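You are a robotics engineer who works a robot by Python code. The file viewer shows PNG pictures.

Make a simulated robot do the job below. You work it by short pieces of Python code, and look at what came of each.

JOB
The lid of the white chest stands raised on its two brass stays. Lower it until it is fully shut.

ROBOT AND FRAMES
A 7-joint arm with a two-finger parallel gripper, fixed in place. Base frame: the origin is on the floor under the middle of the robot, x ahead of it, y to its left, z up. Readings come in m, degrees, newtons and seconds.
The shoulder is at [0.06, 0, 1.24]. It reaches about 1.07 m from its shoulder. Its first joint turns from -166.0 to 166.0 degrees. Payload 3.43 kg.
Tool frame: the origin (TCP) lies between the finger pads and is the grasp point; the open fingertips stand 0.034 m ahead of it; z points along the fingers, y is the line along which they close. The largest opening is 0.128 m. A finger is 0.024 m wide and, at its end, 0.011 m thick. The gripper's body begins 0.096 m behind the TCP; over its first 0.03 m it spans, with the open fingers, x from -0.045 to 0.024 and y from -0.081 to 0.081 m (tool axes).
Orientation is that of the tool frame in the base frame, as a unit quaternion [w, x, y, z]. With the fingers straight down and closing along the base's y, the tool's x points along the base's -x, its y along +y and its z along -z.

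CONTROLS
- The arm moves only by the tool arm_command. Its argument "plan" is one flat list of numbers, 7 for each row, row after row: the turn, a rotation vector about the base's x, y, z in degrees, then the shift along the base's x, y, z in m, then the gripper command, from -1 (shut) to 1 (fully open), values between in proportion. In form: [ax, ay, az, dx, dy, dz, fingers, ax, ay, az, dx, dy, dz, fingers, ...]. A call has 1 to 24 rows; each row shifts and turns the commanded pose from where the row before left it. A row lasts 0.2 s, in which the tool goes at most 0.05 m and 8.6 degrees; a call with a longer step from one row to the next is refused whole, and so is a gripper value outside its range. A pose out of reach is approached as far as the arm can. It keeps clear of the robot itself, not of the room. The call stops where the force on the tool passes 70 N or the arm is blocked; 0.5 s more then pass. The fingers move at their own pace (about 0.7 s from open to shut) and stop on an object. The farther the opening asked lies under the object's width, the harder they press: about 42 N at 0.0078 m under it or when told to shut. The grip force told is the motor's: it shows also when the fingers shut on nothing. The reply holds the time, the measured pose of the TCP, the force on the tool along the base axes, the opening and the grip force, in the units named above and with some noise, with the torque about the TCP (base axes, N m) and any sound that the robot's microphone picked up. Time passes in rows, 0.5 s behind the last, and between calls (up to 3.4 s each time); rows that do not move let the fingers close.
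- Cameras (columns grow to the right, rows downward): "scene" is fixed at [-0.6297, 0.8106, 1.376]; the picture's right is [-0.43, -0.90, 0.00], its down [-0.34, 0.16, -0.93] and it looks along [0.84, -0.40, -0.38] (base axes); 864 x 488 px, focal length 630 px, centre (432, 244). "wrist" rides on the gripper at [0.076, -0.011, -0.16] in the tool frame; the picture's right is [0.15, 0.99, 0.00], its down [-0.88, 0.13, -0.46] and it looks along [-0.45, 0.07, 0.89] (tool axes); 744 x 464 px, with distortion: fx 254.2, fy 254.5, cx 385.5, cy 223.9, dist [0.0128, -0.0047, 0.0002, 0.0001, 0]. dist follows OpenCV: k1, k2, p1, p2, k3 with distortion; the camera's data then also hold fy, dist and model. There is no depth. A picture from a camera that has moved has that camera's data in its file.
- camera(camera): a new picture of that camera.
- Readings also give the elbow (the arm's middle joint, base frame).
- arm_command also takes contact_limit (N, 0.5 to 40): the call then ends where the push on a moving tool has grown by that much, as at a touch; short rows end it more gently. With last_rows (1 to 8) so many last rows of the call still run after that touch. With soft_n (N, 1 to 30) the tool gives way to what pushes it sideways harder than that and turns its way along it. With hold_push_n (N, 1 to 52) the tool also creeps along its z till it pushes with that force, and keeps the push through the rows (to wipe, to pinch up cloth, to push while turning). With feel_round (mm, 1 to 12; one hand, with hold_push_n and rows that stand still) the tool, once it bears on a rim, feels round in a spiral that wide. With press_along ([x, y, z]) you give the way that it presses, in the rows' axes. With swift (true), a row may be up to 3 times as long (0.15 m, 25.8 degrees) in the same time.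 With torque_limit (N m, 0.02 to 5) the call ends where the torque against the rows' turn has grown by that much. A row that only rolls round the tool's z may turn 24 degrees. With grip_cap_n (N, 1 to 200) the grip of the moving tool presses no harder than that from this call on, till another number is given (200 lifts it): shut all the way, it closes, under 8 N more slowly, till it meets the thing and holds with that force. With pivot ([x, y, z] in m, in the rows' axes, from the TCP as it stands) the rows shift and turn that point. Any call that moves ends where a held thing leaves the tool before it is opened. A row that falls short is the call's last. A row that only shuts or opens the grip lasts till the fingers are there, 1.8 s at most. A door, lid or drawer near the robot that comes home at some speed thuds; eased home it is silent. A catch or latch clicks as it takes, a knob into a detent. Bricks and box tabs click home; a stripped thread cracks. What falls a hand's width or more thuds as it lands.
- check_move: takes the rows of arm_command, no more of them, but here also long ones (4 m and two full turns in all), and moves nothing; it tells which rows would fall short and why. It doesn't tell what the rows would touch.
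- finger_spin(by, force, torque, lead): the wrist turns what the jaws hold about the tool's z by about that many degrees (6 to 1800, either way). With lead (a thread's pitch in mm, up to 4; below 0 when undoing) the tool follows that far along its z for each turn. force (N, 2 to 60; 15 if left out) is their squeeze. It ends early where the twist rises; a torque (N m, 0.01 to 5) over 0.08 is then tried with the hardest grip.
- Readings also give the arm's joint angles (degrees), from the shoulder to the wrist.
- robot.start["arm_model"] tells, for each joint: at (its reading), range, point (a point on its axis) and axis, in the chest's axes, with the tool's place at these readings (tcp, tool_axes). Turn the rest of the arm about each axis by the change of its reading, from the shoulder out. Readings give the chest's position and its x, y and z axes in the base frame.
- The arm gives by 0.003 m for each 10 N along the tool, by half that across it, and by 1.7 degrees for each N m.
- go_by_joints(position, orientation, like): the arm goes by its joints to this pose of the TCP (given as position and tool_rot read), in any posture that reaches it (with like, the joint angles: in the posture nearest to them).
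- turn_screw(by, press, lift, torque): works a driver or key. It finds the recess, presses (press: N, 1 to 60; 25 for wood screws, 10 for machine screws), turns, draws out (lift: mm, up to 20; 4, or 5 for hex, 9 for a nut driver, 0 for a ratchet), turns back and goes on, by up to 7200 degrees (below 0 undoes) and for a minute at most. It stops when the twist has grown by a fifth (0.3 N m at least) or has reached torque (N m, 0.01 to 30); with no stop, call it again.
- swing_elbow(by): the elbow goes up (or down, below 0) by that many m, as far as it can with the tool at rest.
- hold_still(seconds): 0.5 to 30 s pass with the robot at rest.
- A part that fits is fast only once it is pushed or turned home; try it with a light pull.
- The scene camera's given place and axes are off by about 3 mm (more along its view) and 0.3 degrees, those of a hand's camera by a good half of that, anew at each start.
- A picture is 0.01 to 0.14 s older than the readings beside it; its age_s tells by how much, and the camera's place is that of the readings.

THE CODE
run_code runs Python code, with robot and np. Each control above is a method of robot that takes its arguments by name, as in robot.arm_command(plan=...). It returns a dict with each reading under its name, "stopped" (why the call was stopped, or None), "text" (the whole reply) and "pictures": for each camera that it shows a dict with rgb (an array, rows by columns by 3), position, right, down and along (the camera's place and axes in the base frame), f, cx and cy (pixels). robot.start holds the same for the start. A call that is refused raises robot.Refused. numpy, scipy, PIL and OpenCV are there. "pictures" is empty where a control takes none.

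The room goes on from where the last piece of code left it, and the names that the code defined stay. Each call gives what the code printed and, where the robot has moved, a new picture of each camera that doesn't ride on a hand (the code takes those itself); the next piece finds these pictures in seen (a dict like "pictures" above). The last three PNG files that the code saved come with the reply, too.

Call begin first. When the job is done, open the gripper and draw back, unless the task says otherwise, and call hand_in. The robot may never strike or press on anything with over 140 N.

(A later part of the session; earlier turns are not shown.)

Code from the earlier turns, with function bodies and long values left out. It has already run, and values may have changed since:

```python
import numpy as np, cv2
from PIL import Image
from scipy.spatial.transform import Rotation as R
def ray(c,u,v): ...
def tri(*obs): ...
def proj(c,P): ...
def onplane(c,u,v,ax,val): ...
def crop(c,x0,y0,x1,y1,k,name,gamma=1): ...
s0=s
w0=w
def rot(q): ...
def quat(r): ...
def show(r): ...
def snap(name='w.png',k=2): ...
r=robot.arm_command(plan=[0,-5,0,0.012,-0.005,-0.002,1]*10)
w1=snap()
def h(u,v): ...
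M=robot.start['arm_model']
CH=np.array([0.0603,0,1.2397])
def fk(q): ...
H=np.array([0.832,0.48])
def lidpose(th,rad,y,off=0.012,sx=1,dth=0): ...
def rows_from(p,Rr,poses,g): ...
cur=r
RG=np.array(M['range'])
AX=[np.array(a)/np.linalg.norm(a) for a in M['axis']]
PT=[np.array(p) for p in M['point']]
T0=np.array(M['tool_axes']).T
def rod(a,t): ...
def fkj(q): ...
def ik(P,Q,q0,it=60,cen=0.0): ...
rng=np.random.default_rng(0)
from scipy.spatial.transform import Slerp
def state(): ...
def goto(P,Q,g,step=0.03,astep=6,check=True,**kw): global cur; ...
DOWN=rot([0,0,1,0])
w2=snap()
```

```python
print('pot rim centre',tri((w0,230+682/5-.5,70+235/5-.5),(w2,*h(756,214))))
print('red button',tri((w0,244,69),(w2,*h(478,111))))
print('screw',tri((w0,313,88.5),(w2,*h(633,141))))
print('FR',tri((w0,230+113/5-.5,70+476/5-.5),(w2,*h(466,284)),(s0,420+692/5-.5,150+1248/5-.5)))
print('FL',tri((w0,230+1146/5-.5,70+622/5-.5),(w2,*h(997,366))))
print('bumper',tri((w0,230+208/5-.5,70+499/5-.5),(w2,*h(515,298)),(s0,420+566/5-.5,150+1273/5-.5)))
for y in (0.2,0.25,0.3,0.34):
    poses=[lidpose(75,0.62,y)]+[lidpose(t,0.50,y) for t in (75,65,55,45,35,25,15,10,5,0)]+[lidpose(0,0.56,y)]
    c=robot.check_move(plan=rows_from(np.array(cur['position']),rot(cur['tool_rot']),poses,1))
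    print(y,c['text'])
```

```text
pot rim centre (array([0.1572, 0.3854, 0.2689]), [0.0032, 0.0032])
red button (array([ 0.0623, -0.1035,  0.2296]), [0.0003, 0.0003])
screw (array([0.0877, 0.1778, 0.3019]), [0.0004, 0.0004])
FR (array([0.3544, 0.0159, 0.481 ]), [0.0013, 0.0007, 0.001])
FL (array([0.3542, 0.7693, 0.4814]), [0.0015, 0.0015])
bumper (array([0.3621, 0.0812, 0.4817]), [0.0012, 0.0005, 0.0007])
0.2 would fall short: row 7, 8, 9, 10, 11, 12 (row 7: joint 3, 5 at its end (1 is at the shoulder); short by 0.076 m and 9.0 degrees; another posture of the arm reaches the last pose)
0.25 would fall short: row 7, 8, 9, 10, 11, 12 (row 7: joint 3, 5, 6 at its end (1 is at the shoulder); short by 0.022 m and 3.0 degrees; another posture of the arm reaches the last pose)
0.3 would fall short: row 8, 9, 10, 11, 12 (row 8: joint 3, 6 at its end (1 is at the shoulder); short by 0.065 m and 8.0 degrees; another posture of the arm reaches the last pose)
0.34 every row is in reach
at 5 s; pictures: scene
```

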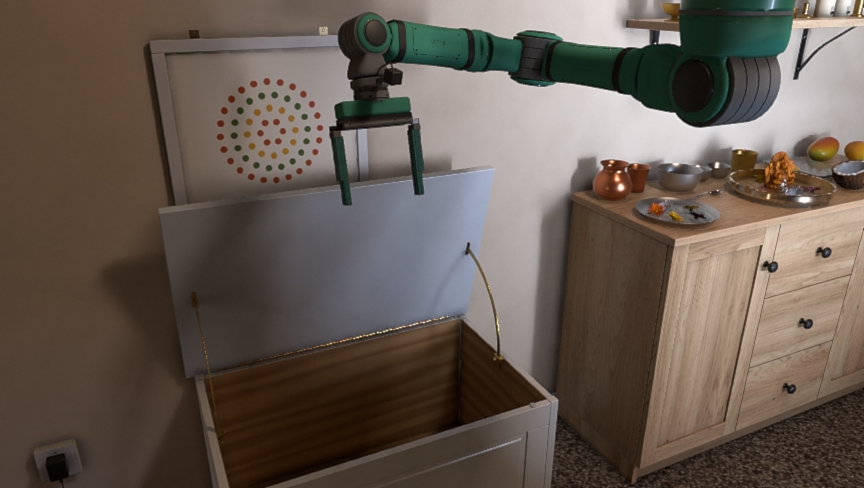

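```python
P,Q=lidpose(75,0.60,0.33)
goto([0.50,0.37,1.10],Q,0.2)
goto(P,Q,0.2)
w3=snap()
```

```text
{'stopped': None, 'time_s': 8.6, 'position': [0.5009, 0.3662, 1.1004], 'tool_rot': [0.094, 0.702, 0.701, 0.089], 'wrist_force': [-0.2, -1.0, -0.5], 'wrist_torque': [0.02, 0.03, -0.01], 'width': 0.0772, 'gripper_force': 0.0, 'joint angles': [7.7, 104.6, -87.5, 110.5, -89.9, 90.9, 13.0], 'elbow': [0.4816, -0.0168, 1.3524]}
  >> joints allow a turn about the tool's z of: [160.0, -180.0]
{'stopped': None, 'time_s': 10.5, 'position': [0.6887, 0.3315, 1.0624], 'tool_rot': [0.091, 0.703, 0.699, 0.089], 'wrist_force': [-0.2, -0.4, -0.5], 'wrist_torque': [0.01, 0.0, 0.01], 'width': 0.0772, 'gripper_force': 0.0, 'joint angles': [9.6, 99.0, -92.0, 85.4, -95.2, 85.2, -13.4], 'elbow': [0.4905, -0.0298, 1.3041]}
  >> joints allow a turn about the tool's z of: [190.0, -150.0]
at 11 s; pictures: scene, w.png
```

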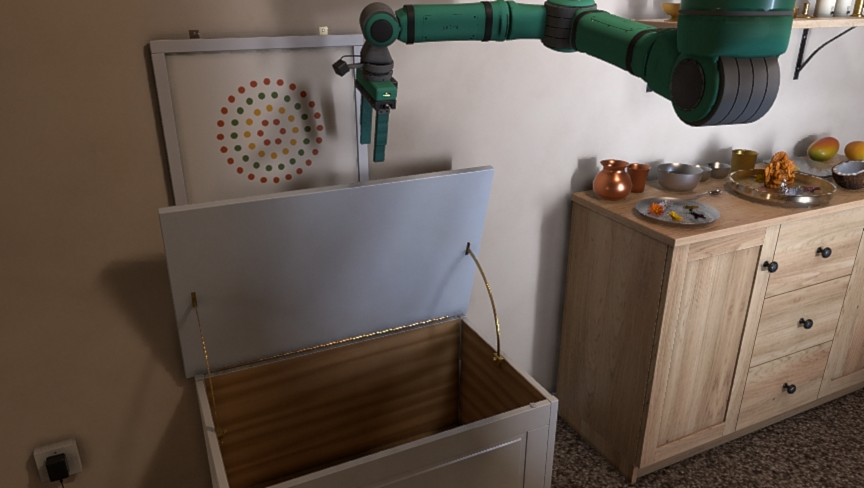

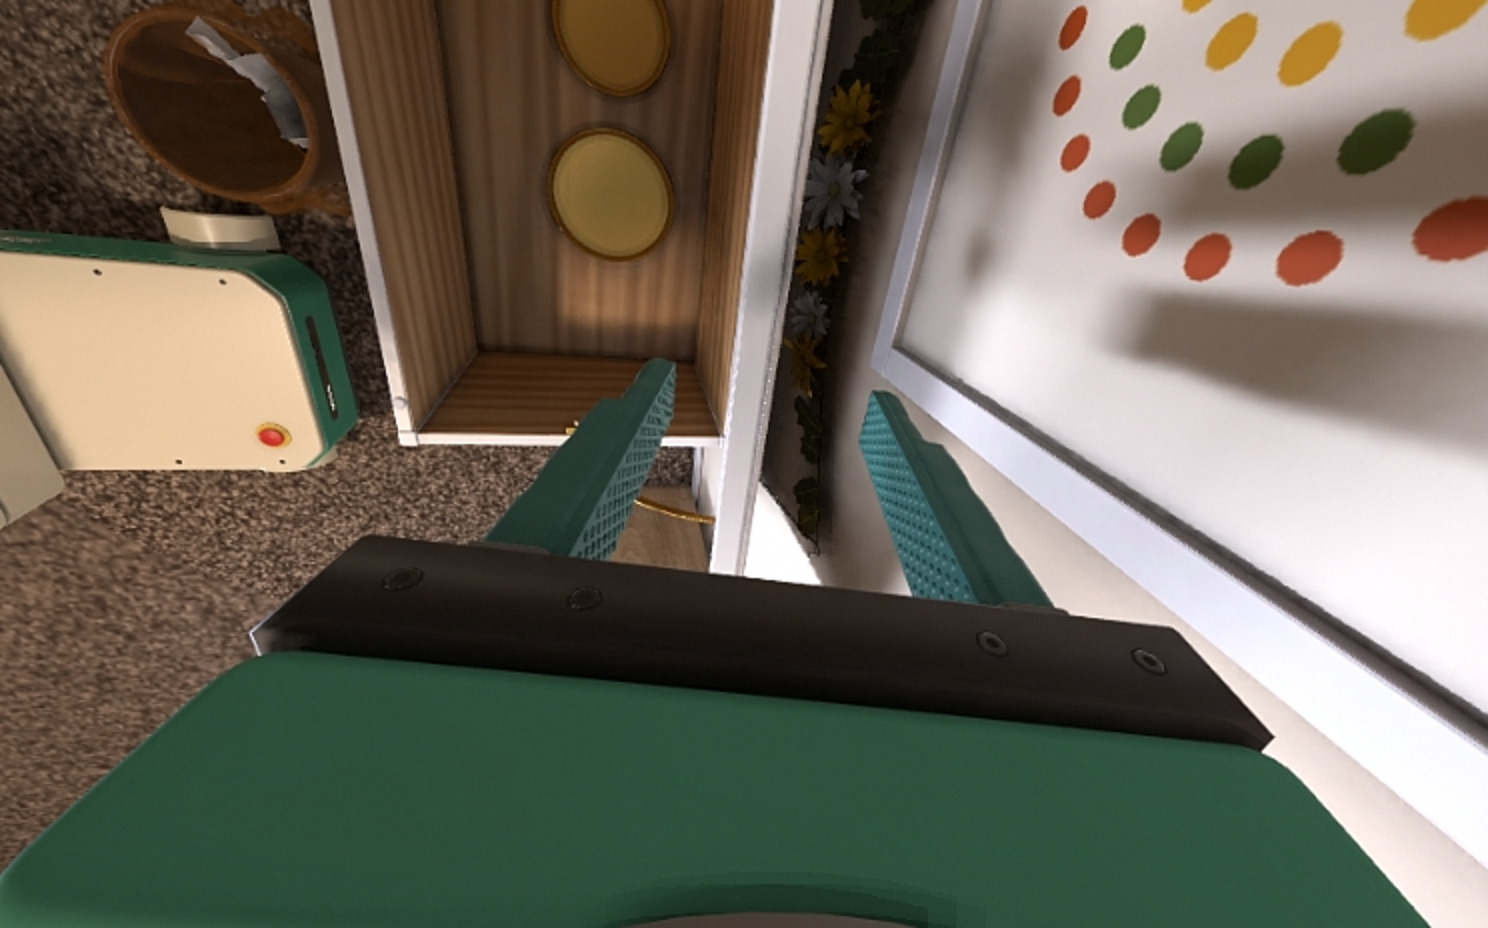

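```python
crop(w3,350,0,470,300,5,'a.png',0.6)
P,Q=lidpose(75,0.60,0.40,off=0.045)
goto(P,Q,0.2)
w4=snap()
crop(w4,280,0,470,300,5,'b.png',0.6)
```

```text
{'stopped': None, 'time_s': 11.7, 'position': [0.7198, 0.4001, 1.0698], 'tool_rot': [0.093, 0.7, 0.702, 0.095], 'wrist_force': [0.4, 0.4, -0.7], 'wrist_torque': [-0.01, 0.0, 0.0], 'width': 0.0772, 'gripper_force': 0.0, 'joint angles': [-1.0, 98.7, -92.9, 70.1, -95.3, 85.1, -18.8], 'elbow': [0.4888, 0.0464, 1.3049]}
  >> joints allow a turn about the tool's z of: [190.0, -150.0]
at 12 s; pictures: scene, a.png, w.png, b.png
```

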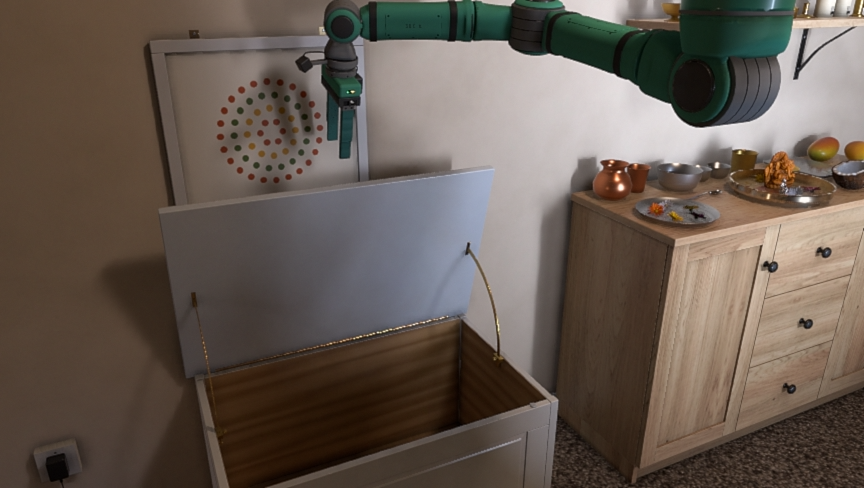

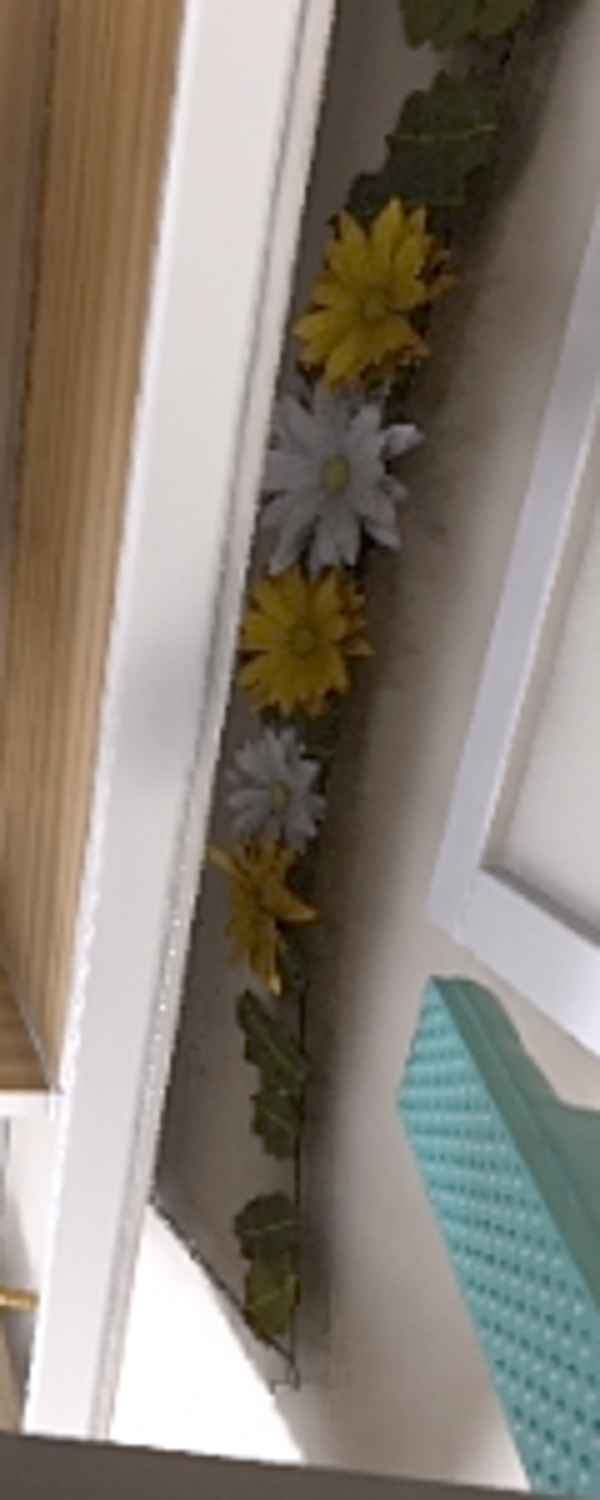

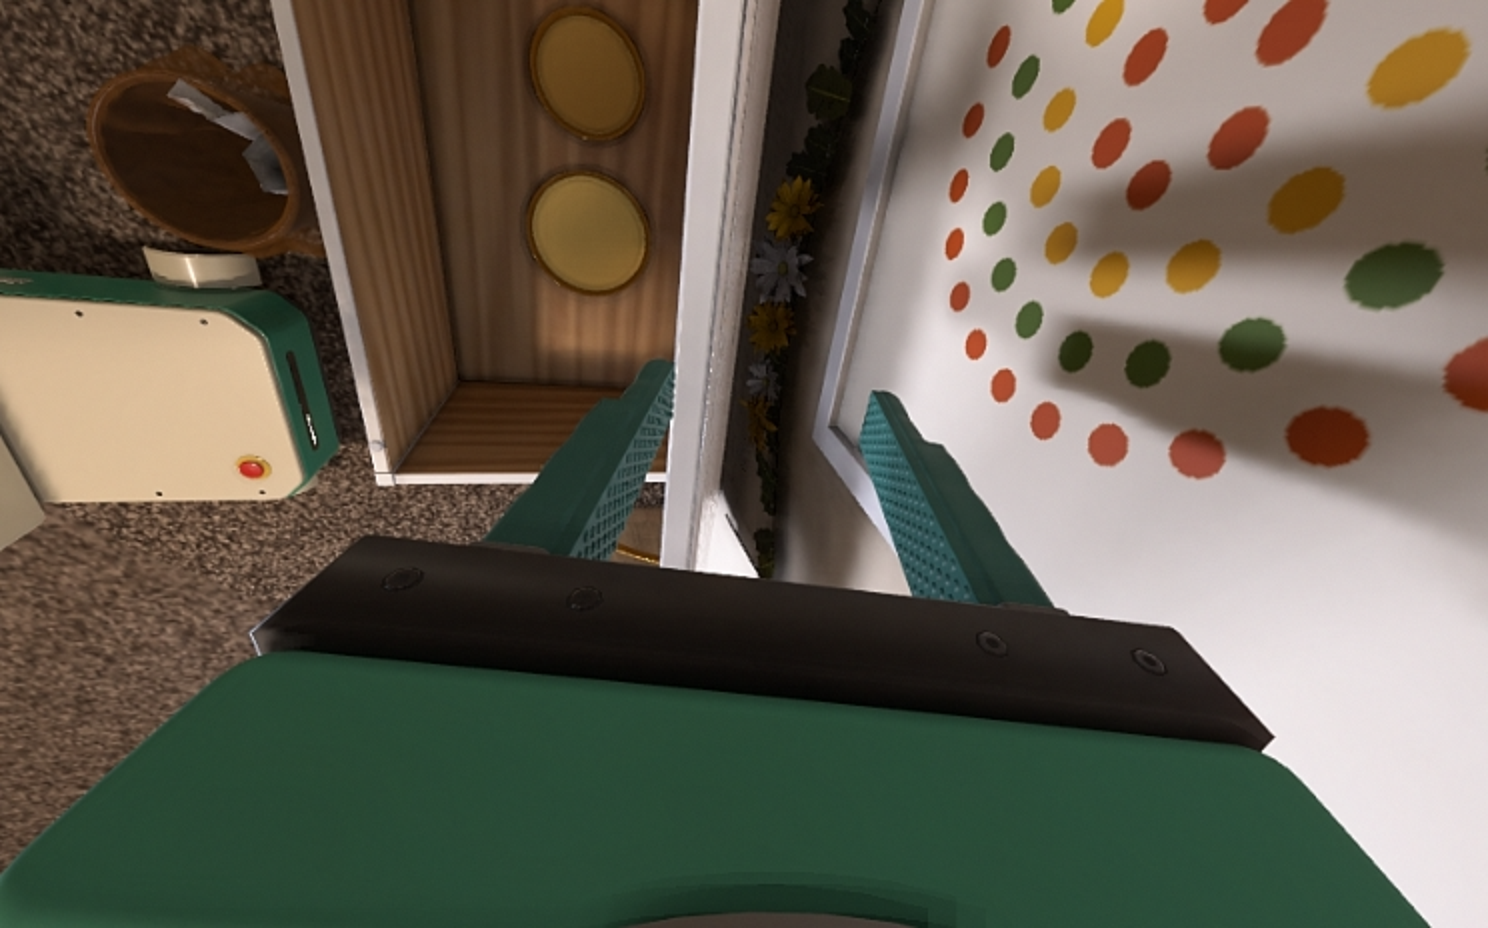

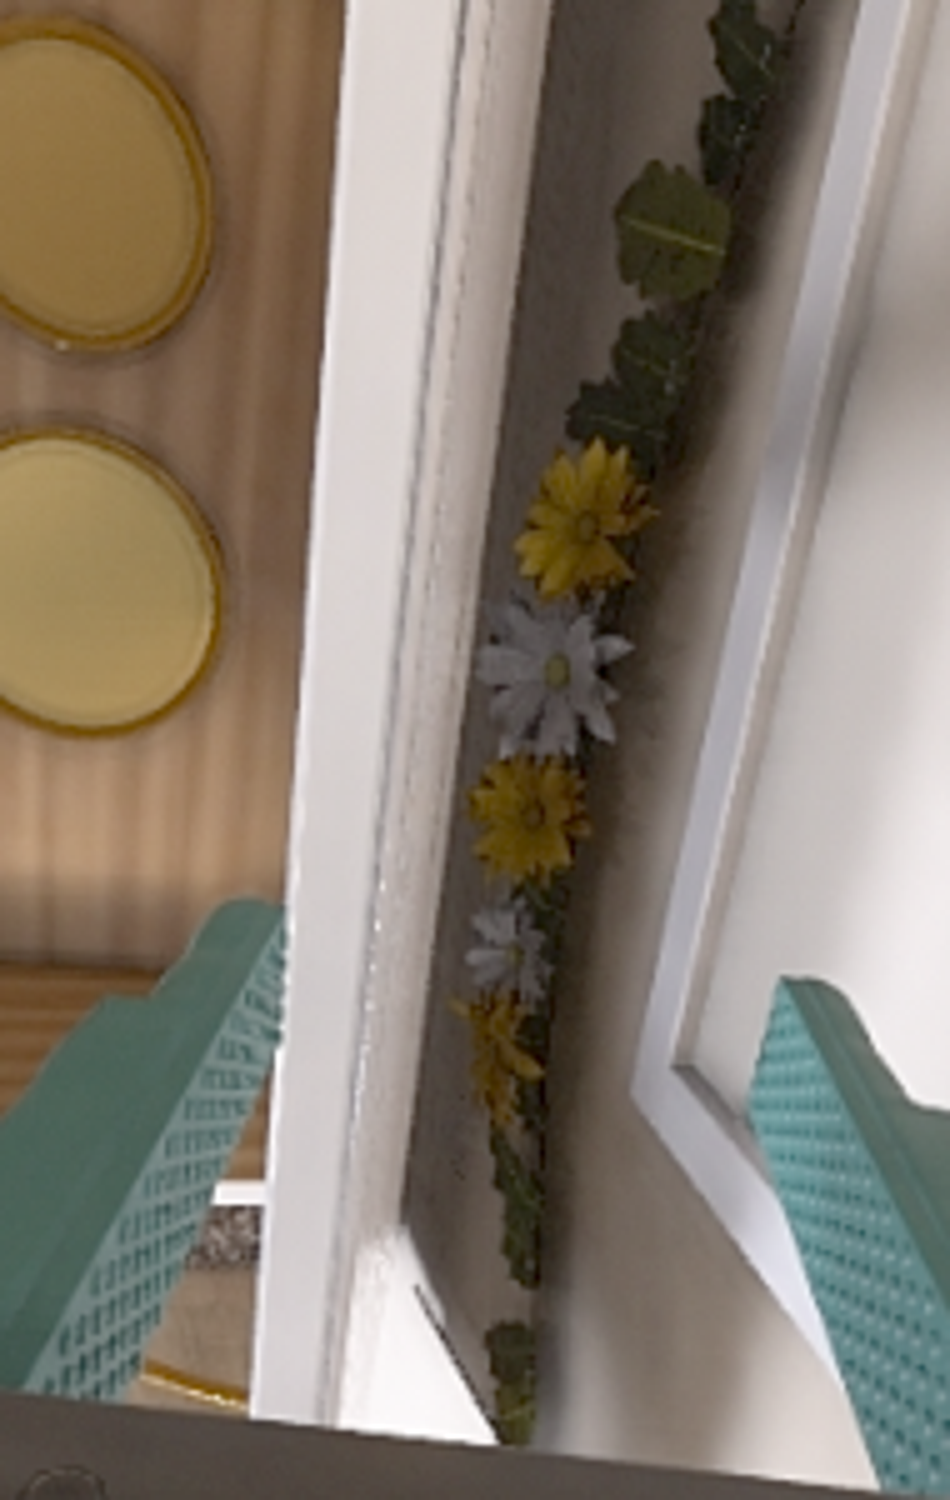

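```python
print('flower',tri((w3,350+337/5-.5,470/5-.5),(w4,280+557/5-.5,670/5-.5)))
print('flower',tri((w3,350+374/5-.5,306/5-.5),(w4,280+587/5-.5,524/5-.5)))
def line_y(obs):
    A=[];b=[]
    for c,u,v in obs:
        o,d=ray(c,u,v);n=np.array([d[2],-d[0]]);n/=np.linalg.norm(n);A.append(n);b.append(n@o[[0,2]])
    A=np.array(A);b=np.array(b);p=np.linalg.lstsq(A,b,rcond=None)[0];return p.round(4),(A@p-b).round(4)
def c3(u,v): return (w3,350+u/5-.5,v/5-.5)
def c4(u,v): return (w4,280+u/5-.5,v/5-.5)
und=[c3(184,10),c3(112,660),c3(28,1400),c4(346,10),c4(300,750),c4(252,1400),(w1,200+148/8-.5,60+890/8-.5),(w1,440+542/8-.5,90+968/8-.5),(s0,420+374/5-.5,150+95/5-.5),(s0,140+95/5-.5,190+120/5-.5)]
top=[c3(308,10),c3(220,660),c3(102,1400),c4(464,10),c4(390,750),c4(330,1400),(w1,200+183/8-.5,60+940/8-.5),(w1,440+520/8-.5,90+1003/8-.5),(s0,420+357/5-.5,150+76/5-.5),(s0,140+93/5-.5,190+93/5-.5)]
print(line_y(und));print(line_y(top))
print('hinge end top side',line_y([c3(335,10),c3(235,660),c3(150,1200),c4(552,10),c4(465,700),c4(402,1220)]))
print(tri(c3(150,1195),c4(402,1225)))
```

```text
flower (array([0.8123, 0.4138, 0.758 ]), [0.0003, 0.0003])
flower (array([0.8171, 0.462 , 0.7519]), [0.0002, 0.0002])
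(array([0.6985, 0.95  ]), array([-0.0005, -0.0005, -0.0007,  0.0006,  0.001 , -0.    ,  0.0003,
        0.0001,  0.0004, -0.0005]))
(array([0.7175, 0.9557]), array([-0.0003,  0.0011, -0.001 , -0.0002, -0.0004,  0.0007,  0.0013,
       -0.0003, -0.0002, -0.0007]))
hinge end top side (array([0.7629, 0.829 ]), array([ 0.0002,  0.0002, -0.0004,  0.0004, -0.0003, -0.    ]))
(array([0.8315, 0.0453, 0.587 ]), [0.0196, 0.0196])
at 12 s; pictures: none, as the robot has not moved
```

```python
crop(s0,340,300,480,360,10,'a.png')
crop(w1,270,65,370,115,14,'b.png')
for y in (0.28,0.30,0.31,0.32,0.33,0.34,0.35,0.36):
    poses=[lidpose(75,0.60,y)]+[lidpose(t,0.496,y) for t in range(75,-1,-5)]+[lidpose(0,0.56,y)]
    c=robot.check_move(plan=rows_from(np.array(cur['position']),rot(cur['tool_rot']),poses,1))
    print(y,c['text'])
print(c.keys())
sn=seen['scene']
d=np.abs(cv2.GaussianBlur(sn['rgb'].astype(float),(5,5),1)-cv2.GaussianBlur(s0['rgb'].astype(float),(5,5),1)).mean(2)
Image.fromarray(np.clip(d*8,0,255).astype(np.uint8)).save('c.png')
```

```text
0.28 would fall short: row 13, 14, 15, 16, 17, 18 (row 13: joint 3, 6 at its end (1 is at the shoulder); short by 0.044 m and 5.0 degrees; another posture of the arm reaches the last pose)
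0.3 would fall short: row 13, 14, 15, 16, 17, 18 (row 13: joint 3, 6 at its end (1 is at the shoulder); short by 0.022 m and 3.0 degrees; another posture of the arm reaches the last pose)
0.31 would fall short: row 13, 14, 15, 16, 17, 18 (row 13: joint 3, 6 at its end (1 is at the shoulder); short by 0.01 m and 2.0 degrees; another posture of the arm reaches the last pose)
0.32 would fall short: row 14, 15, 16 (row 14: joint 3, 6 at its end (1 is at the shoulder); short by 0.041 m and 5.0 degrees; another posture of the arm reaches the last pose)
0.33 would fall short: row 14, 15 (row 14: joint 3, 6 at its end (1 is at the shoulder); short by 0.019 m and 2.0 degrees; another posture of the arm reaches the last pose)
0.34 every row is in reach
0.35 every row is in reach
0.36 would fall short: row 17, 18 (row 17: the arm is stretched; short by 0.003 m and 0.0 degrees; no clear posture reaches the last pose from here; it does with the tool turned by [0.0, 30.0, 0.0] degrees about the base axes)
dict_keys(['stopped', 'text', 'would fall short', 'pictures'])
at 12 s; pictures: scene, a.png, b.png, c.png
```

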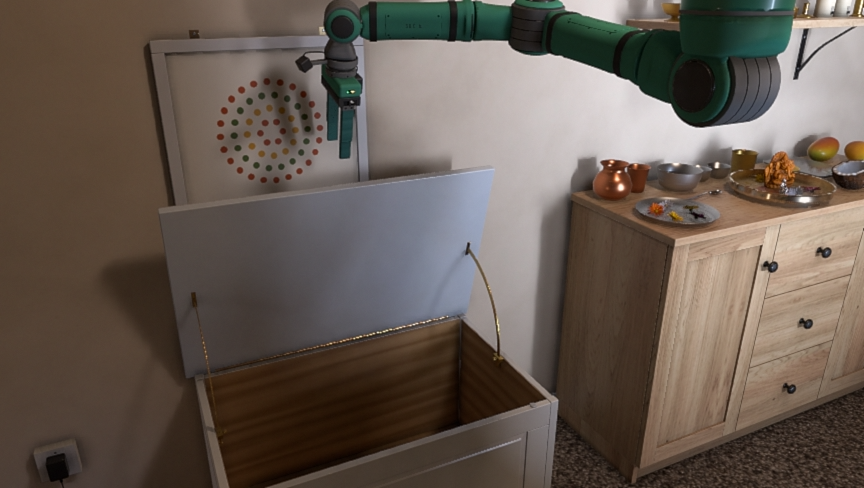

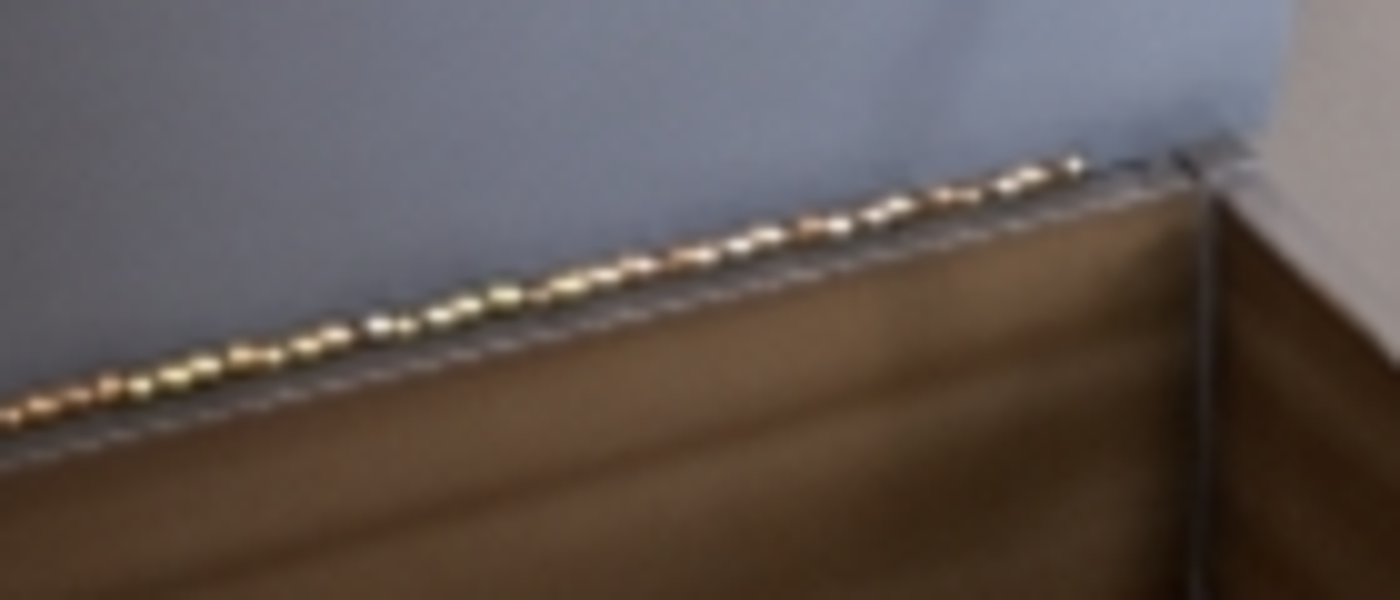

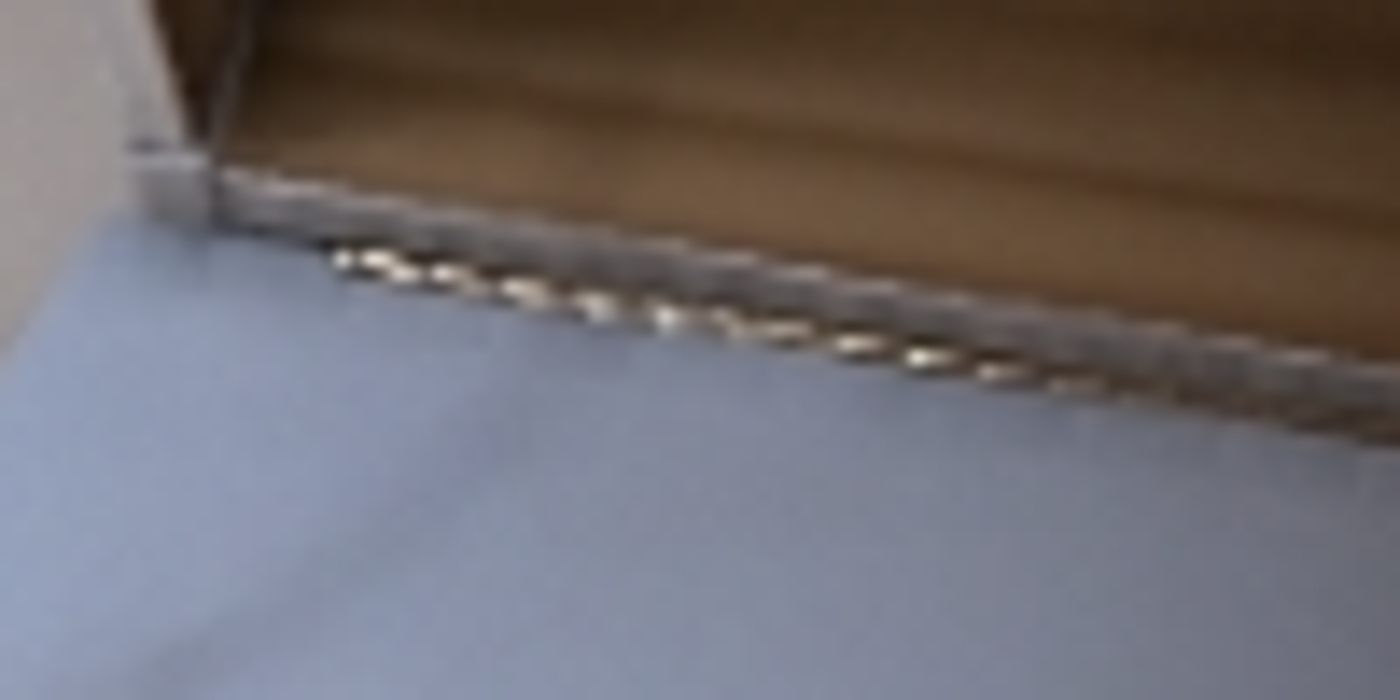

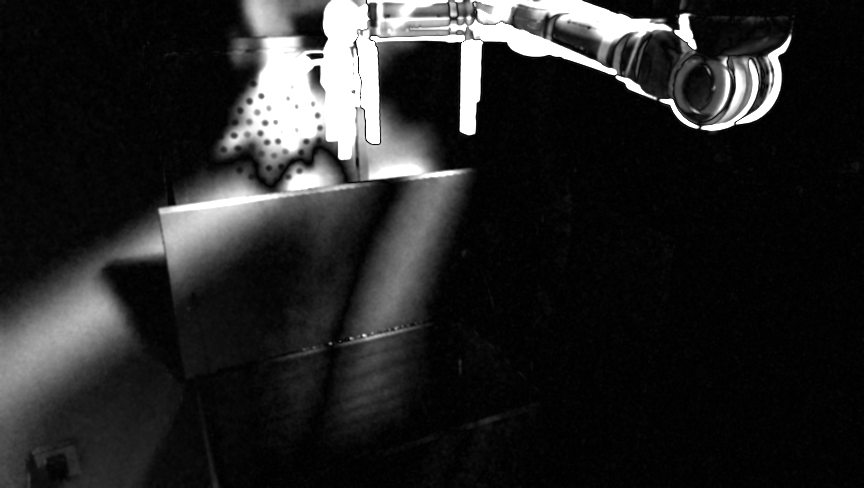

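```python
print('hinge',line_y([(s0,340+1075/10-.5,300+163/10-.5),(s0,340+140/10-.5,300+385/10-.5),(w1,270+345/14-.5,65+258/14-.5),(w1,270+920/14-.5,65+357/14-.5),(w0,230+230/5-.5,70+1017/5-.5),(w0,230+400/5-.5,70+1035/5-.5)]))
Qm=lidpose(55,0.6,0.3)[1]
goto([0.60,0.38,1.10],lidpose(70,0.6,0.3)[1],0.2)
goto([0.42,0.36,1.02],Qm,0.2)
q,e,pts=ik(np.array([0.42,0.36,1.02]),Qm,[-67,91,95,85,-87,-71,71],cen=0.05)
print(q.round(),e,pts.round(2))
```

```text
hinge (array([0.8289, 0.4784]), array([ 0.0007, -0.0007, -0.0006,  0.0004,  0.0007, -0.0005]))
{'stopped': None, 'time_s': 13.2, 'position': [0.6009, 0.3794, 1.1023], 'tool_rot': [0.124, 0.697, 0.696, 0.124], 'wrist_force': [0.4, 0.1, 0.0], 'wrist_torque': [0.01, 0.0, 0.02], 'width': 0.0772, 'gripper_force': 0.1, 'joint angles': [6.6, 103.7, -90.2, 98.3, -96.7, 88.5, 2.2], 'elbow': [0.4842, -0.0078, 1.3438]}
  >> joints allow a turn about the tool's z of: [180.0, -170.0]
{'stopped': None, 'time_s': 15.1, 'position': [0.4183, 0.3578, 1.0187], 'tool_rot': [0.213, 0.673, 0.675, 0.214], 'wrist_force': [-0.7, -0.6, 0.6], 'wrist_torque': [-0.04, -0.03, -0.06], 'width': 0.0772, 'gripper_force': 0.1, 'joint angles': [-1.5, 103.3, -100.6, 130.8, -112.9, 97.0, 42.7], 'elbow': [0.4815, 0.0491, 1.3337]}
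  >> joints allow a turn about the tool's z of: [140.0, -120.0]
[-118.   87.   91.  130.  -79.  -57.   75.] 6.1763886556003684e-09 [[ 0.06 -0.    1.34]
 [ 0.06 -0.    1.24]
 [-0.    0.11  1.23]
 [-0.11  0.4   1.22]
 [ 0.02  0.42  1.22]
 [ 0.28  0.36  1.23]
 [ 0.32  0.36  1.17]]
at 15 s; pictures: scene
```

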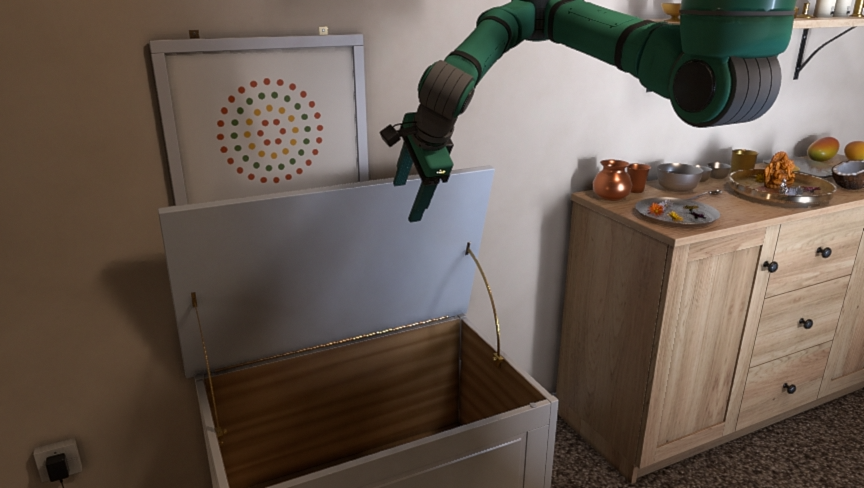

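```python
H=np.array([0.828,0.481])
try:
    cur=robot.go_by_joints(position=[0.42,0.36,1.02],orientation=[float(v) for v in quat(Qm)],like=[float(v) for v in q])
    show(cur)
    for y in (0.2,0.24,0.28,0.30,0.32,0.34):
        poses=[lidpose(74,0.60,y)]+[lidpose(t,0.496,y) for t in range(75,-1,-5)]+[lidpose(0,0.56,y)]
        c=robot.check_move(plan=rows_from(np.array(cur['position']),rot(cur['tool_rot']),poses,1))
        print(y,c['text'])
except robot.Refused as ex: print('refused',ex)
```

```text
refused it found no way there; nothing moved
at 15 s; pictures: scene
```

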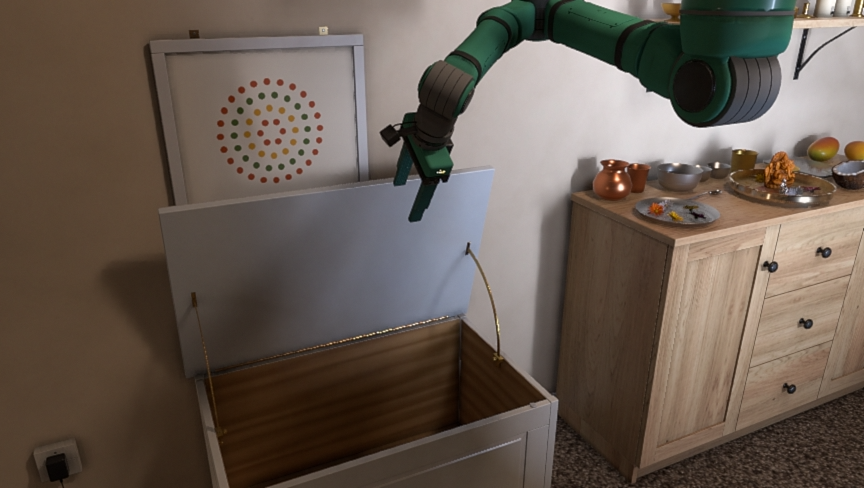

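```python
print('room corner',onplane(w2,*h(1252,596),2,0.0),onplane(w2,*h(1466,0),2,0.0))
def toolR(az,el):
    a,e=np.radians([az,el]);z=np.array([np.cos(a)*np.cos(e),np.sin(a)*np.cos(e),-np.sin(e)]);x=np.array([-np.sin(a),np.cos(a),0])
    return R.from_matrix(np.array([x,np.cross(z,x),z]).T)
def track(q,P0,Q0,P1,Q1,n=20):
    sl=Slerp([0,1],R.concatenate([Q0,Q1]))
    for t in np.linspace(0,1,n+1)[1:]:
        q,e,pts=ik(P0+(P1-P0)*t,sl(t),q,it=20)
    return q,e,pts
p0=np.array(cur['position']);Q0=rot(cur['tool_rot'])
for P1,az,el in [([0.45,0.80,1.0],60,20),([0.40,0.85,1.0],68,20),([0.35,0.9,1.0],72,15),([0.3,0.95,0.95],75,15)]:
    P1=np.array(P1);Q1=toolR(az,el)
    qa,e,pa=track(cur['joint angles'],p0,Q0,P1,Q1)
    print(P1,qa.round(),round(e,4),pa[3].round(2))
    for seed in ([-100,75,70,70,-60,-40,70],[-90,60,50,70,-30,-50,70]):
        qb,e,pb=ik(P1,Q1,seed)
        tr=np.array([fkj(qa+(qb-qa)*t)[0] for t in np.linspace(0,1,21)])
        print('   ',qb.round(),round(e,4),pb[3].round(2),'dev',np.linalg.norm(tr-P1,axis=1).max().round(2),'sink',(P1[2]-tr[:,2].min()).round(2))
```

```text
room corner [0.8468 1.8468 0.    ] [-0.5673  1.8398  0.    ]
[0.45 0.8  1.  ] [ -32.   96. -120.   82. -164.   46.   21.] 0.0734 [0.41 0.26 1.26]
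    [-103.   60.   72.   82.  -12.  -44.   43.] 0.0001 [0.01 0.38 1.03] dev 0.81 sink 0.01
    [-96.  49.  52.  82. -11. -47.  62.] 0.0 [0.06 0.35 0.97] dev 0.73 sink 0.01
[0.4  0.85 1.  ] [ -36.   92. -115.   76. -164.   39.   13.] 0.0885 [0.39 0.28 1.23]
    [-102.   61.   70.   76.   -9.  -44.   39.] 0.0 [0.01 0.39 1.04] dev 0.74 sink 0.01
    [-95.  51.  49.  76.  -6. -46.  58.] 0.0 [0.06 0.35 0.99] dev 0.65 sink 0.01
[0.35 0.9  1.  ] [ -48.   97. -131.   69. -164.   37.   39.] 0.2523 [0.33 0.34 1.27]
    [-102.   59.   65.   68.   -2.  -37.   38.] 0.0 [0.02 0.38 1.03] dev 0.73 sink 0.03
    [-95.  51.  46.  68.  -1. -37.  56.] 0.0 [0.06 0.36 0.99] dev 0.65 sink 0.03
[0.3  0.95 0.95] [ -63.   94. -147.   54. -164.   31.   58.] 0.3016 [0.24 0.4  1.24]
    [-98.  58.  59.  53.   2. -26.  39.] 0.0 [0.04 0.38 1.03] dev 0.64 sink 0.02
    [-93.  53.  42.  53.   0. -26.  56.] 0.0 [0.07 0.37 1.  ] dev 0.59 sink 0.03
at 15 s; pictures: none, as the robot has not moved
```

```python
for dmax in (0,3,6,10):
  for y in (0.30,0.32,0.335,0.345,0.355,0.37,0.39):
    poses=[lidpose(74,0.60,y)]+[lidpose(t,0.497,y,off=0.01,dth=dmax*np.clip((35-t)/15,0,1)) for t in [74,68,60,52,44,38,32,28,24,21,18,15,12,9,6,3,0]]+[lidpose(0,0.55,y,off=0.012,dth=dmax)]
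    c=robot.check_move(plan=rows_from(np.array(cur['position']),rot(cur['tool_rot']),poses,1))
    print(dmax,y,c['text'][:130])
```

```text
0 0.3 would fall short: row 11, 12, 13, 14, 15, 16, 17, 18, 19 (row 11: joint 3, 6 at its end (1 is at the shoulder); short by 0.009 m a
0 0.32 would fall short: row 13, 14, 15 (row 13: joint 3, 6 at its end (1 is at the shoulder); short by 0.026 m and 3.0 degrees; another 
0 0.335 every row is in reach
0 0.345 every row is in reach
0 0.355 would fall short: row 18, 19 (row 18: the arm is stretched; short by 0.003 m and 0.0 degrees; no clear posture reaches the last po
0 0.37 would fall short: row 18, 19 (row 18: the arm is stretched; short by 0.009 m and 1.0 degrees; no clear posture reaches the last po
0 0.39 would fall short: row 18, 19 (row 18: the arm is stretched; short by 0.016 m and 2.0 degrees; no clear posture reaches the last po
3 0.3 would fall short: row 13, 14, 15 (row 13: joint 3, 6 at its end (1 is at the shoulder); short by 0.026 m and 3.0 degrees; another 
3 0.32 every row is in reach
3 0.335 every row is in reach
3 0.345 every row is in reach
3 0.355 every row is in reach
3 0.37 every row is in reach
3 0.39 would fall short: row 18, 19 (row 18: the arm is stretched; short by 0.007 m and 1.0 degrees; no clear posture reaches the last po
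6 0.3 every row is in reach
6 0.32 every row is in reach
6 0.335 every row is in reach
6 0.345 every row is in reach
6 0.355 every row is in reach
6 0.37 every row is in reach
6 0.39 every row is in reach
10 0.3 every row is in reach
10 0.32 every row is in reach
10 0.335 every row is in reach
10 0.345 every row is in reach
10 0.355 every row is in reach
10 0.37 every row is in reach
10 0.39 every row is in reach
at 15 s; pictures: scene
```

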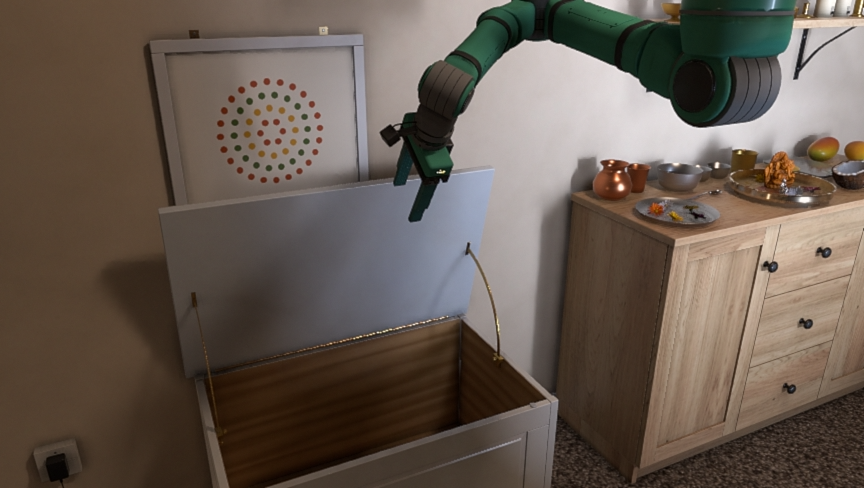

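```python
Y=0.342
def LP(th,rad=0.499,off=0.0124,dth=6): return lidpose(th,rad,Y,off=off,dth=dth)
goto([0.58,0.35,1.09],LP(70)[1],0.0)
goto(*LP(74.5,0.57,off=0.02),0.0)
goto(*LP(74.5,0.499),0.0,step=0.008,contact_limit=4)
w5=snap()
```

```text
{'stopped': None, 'time_s': 16.7, 'position': [0.5795, 0.3505, 1.0912], 'tool_rot': [0.084, 0.702, 0.702, 0.086], 'wrist_force': [0.5, 0.1, 0.4], 'wrist_torque': [-0.01, 0.0, 0.01], 'width': 0.064, 'gripper_force': 0.1, 'joint angles': [10.3, 102.3, -88.8, 100.9, -91.3, 88.8, 0.8], 'elbow': [0.4831, -0.0356, 1.3326]}
  >> joints allow a turn about the tool's z of: [170.0, -170.0]
{'stopped': None, 'time_s': 18.2, 'position': [0.6956, 0.3411, 1.0338], 'tool_rot': [0.059, 0.706, 0.704, 0.054], 'wrist_force': [0.1, 0.6, -0.7], 'wrist_torque': [-0.02, 0.02, 0.04], 'width': 0.064, 'gripper_force': 0.1, 'joint angles': [6.6, 96.5, -93.0, 78.0, -91.8, 85.8, -18.2], 'elbow': [0.4919, -0.0093, 1.2869]}
  >> joints allow a turn about the tool's z of: [190.0, -150.0]
{'stopped': None, 'time_s': 21.3, 'position': [0.7065, 0.3446, 0.9657], 'tool_rot': [0.058, 0.706, 0.703, 0.06], 'wrist_force': [0.4, -0.1, 0.3], 'wrist_torque': [-0.01, 0.02, 0.01], 'width': 0.064, 'gripper_force': 0.1, 'joint angles': [5.7, 91.9, -96.5, 76.2, -95.6, 80.9, -18.4], 'elbow': [0.4981, -0.0031, 1.2488]}
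  >> joints allow a turn about the tool's z of: [190.0, -150.0]
at 21 s; pictures: scene, w.png
```

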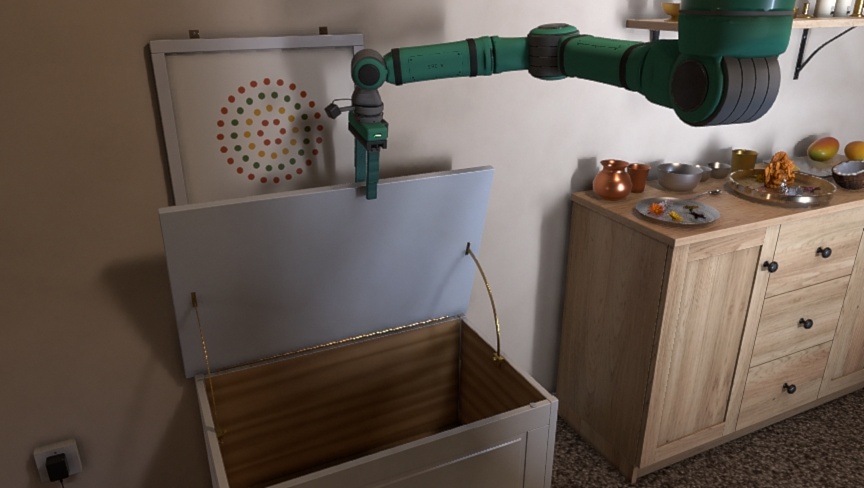

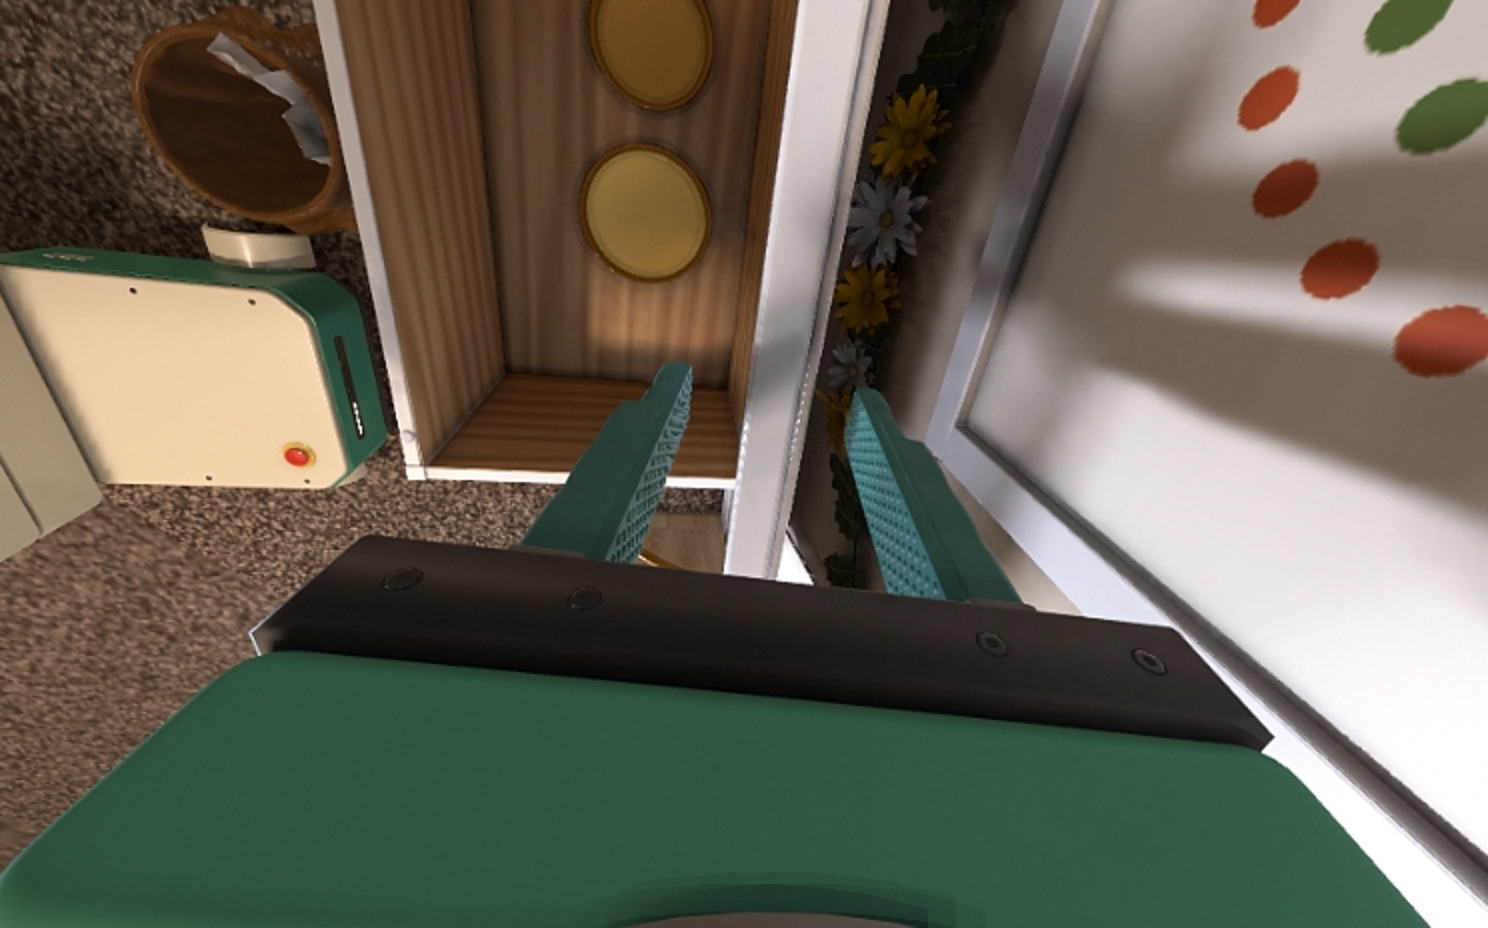

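```python
crop(w5,330,0,460,300,5,'a.png')
print(line_y(und[:6]+[(w5,*h(799,2)),(w5,*h(759,300)),(w5,*h(727,570))]))
print([ (proj(w5,[0.6985,y,0.95])*2).round() for y in (0.5,0.45,0.4,0.35,0.3,0.25)])
print([ (proj(w5,[0.7175,y,0.9557])*2).round() for y in (0.5,0.45,0.4,0.35,0.3,0.25)])
def G(wd): return 2*wd/0.128-1
for wd in (0.042,0.031):
    cur=robot.arm_command(plan=[0,0,0,0,0,0,G(wd)]*4,grip_cap_n=25);show(cur)
w6=snap()
```

```text
(array([0.7006, 0.9405]), array([-0.0004, -0.0003, -0.0006, -0.0003,  0.0001, -0.001 ,  0.0006,
        0.0003,  0.0017]))
[array([ 821., -204.]), array([787.,  63.]), array([762., 256.]), array([743., 401.]), array([729., 515.]), array([717., 606.])]
[array([ 907., -194.]), array([858.,  74.]), array([823., 267.]), array([797., 411.]), array([777., 524.]), array([760., 615.])]
{'stopped': None, 'time_s': 23.6, 'position': [0.7034, 0.344, 0.9667], 'tool_rot': [0.058, 0.703, 0.706, 0.061], 'wrist_force': [0.2, 0.3, -0.1], 'wrist_torque': [0.01, 0.02, -0.01], 'width': 0.0422, 'gripper_force': 0.1, 'joint angles': [6.0, 92.0, -96.4, 76.6, -95.6, 80.9, -18.6], 'elbow': [0.4942, -0.0036, 1.2501]}
  >> mean force: [0.11, 0.08, 0.2]
  >> joints allow a turn about the tool's z of: [190.0, -150.0]
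{'stopped': None, 'time_s': 24.8, 'position': [0.7058, 0.3435, 0.9655], 'tool_rot': [0.061, 0.704, 0.705, 0.062], 'wrist_force': [2.5, -0.2, 1.3], 'wrist_torque': [-0.01, -0.06, -0.01], 'width': 0.0317, 'gripper_force': 0.8, 'joint angles': [6.0, 92.1, -96.5, 76.8, -95.9, 80.8, -18.2], 'elbow': [0.4969, -0.0035, 1.2518]}
  >> mean force: [1.81, -0.34, 0.3]
  >> joints allow a turn about the tool's z of: [190.0, -150.0]
at 25 s; pictures: scene, a.png, w.png
```

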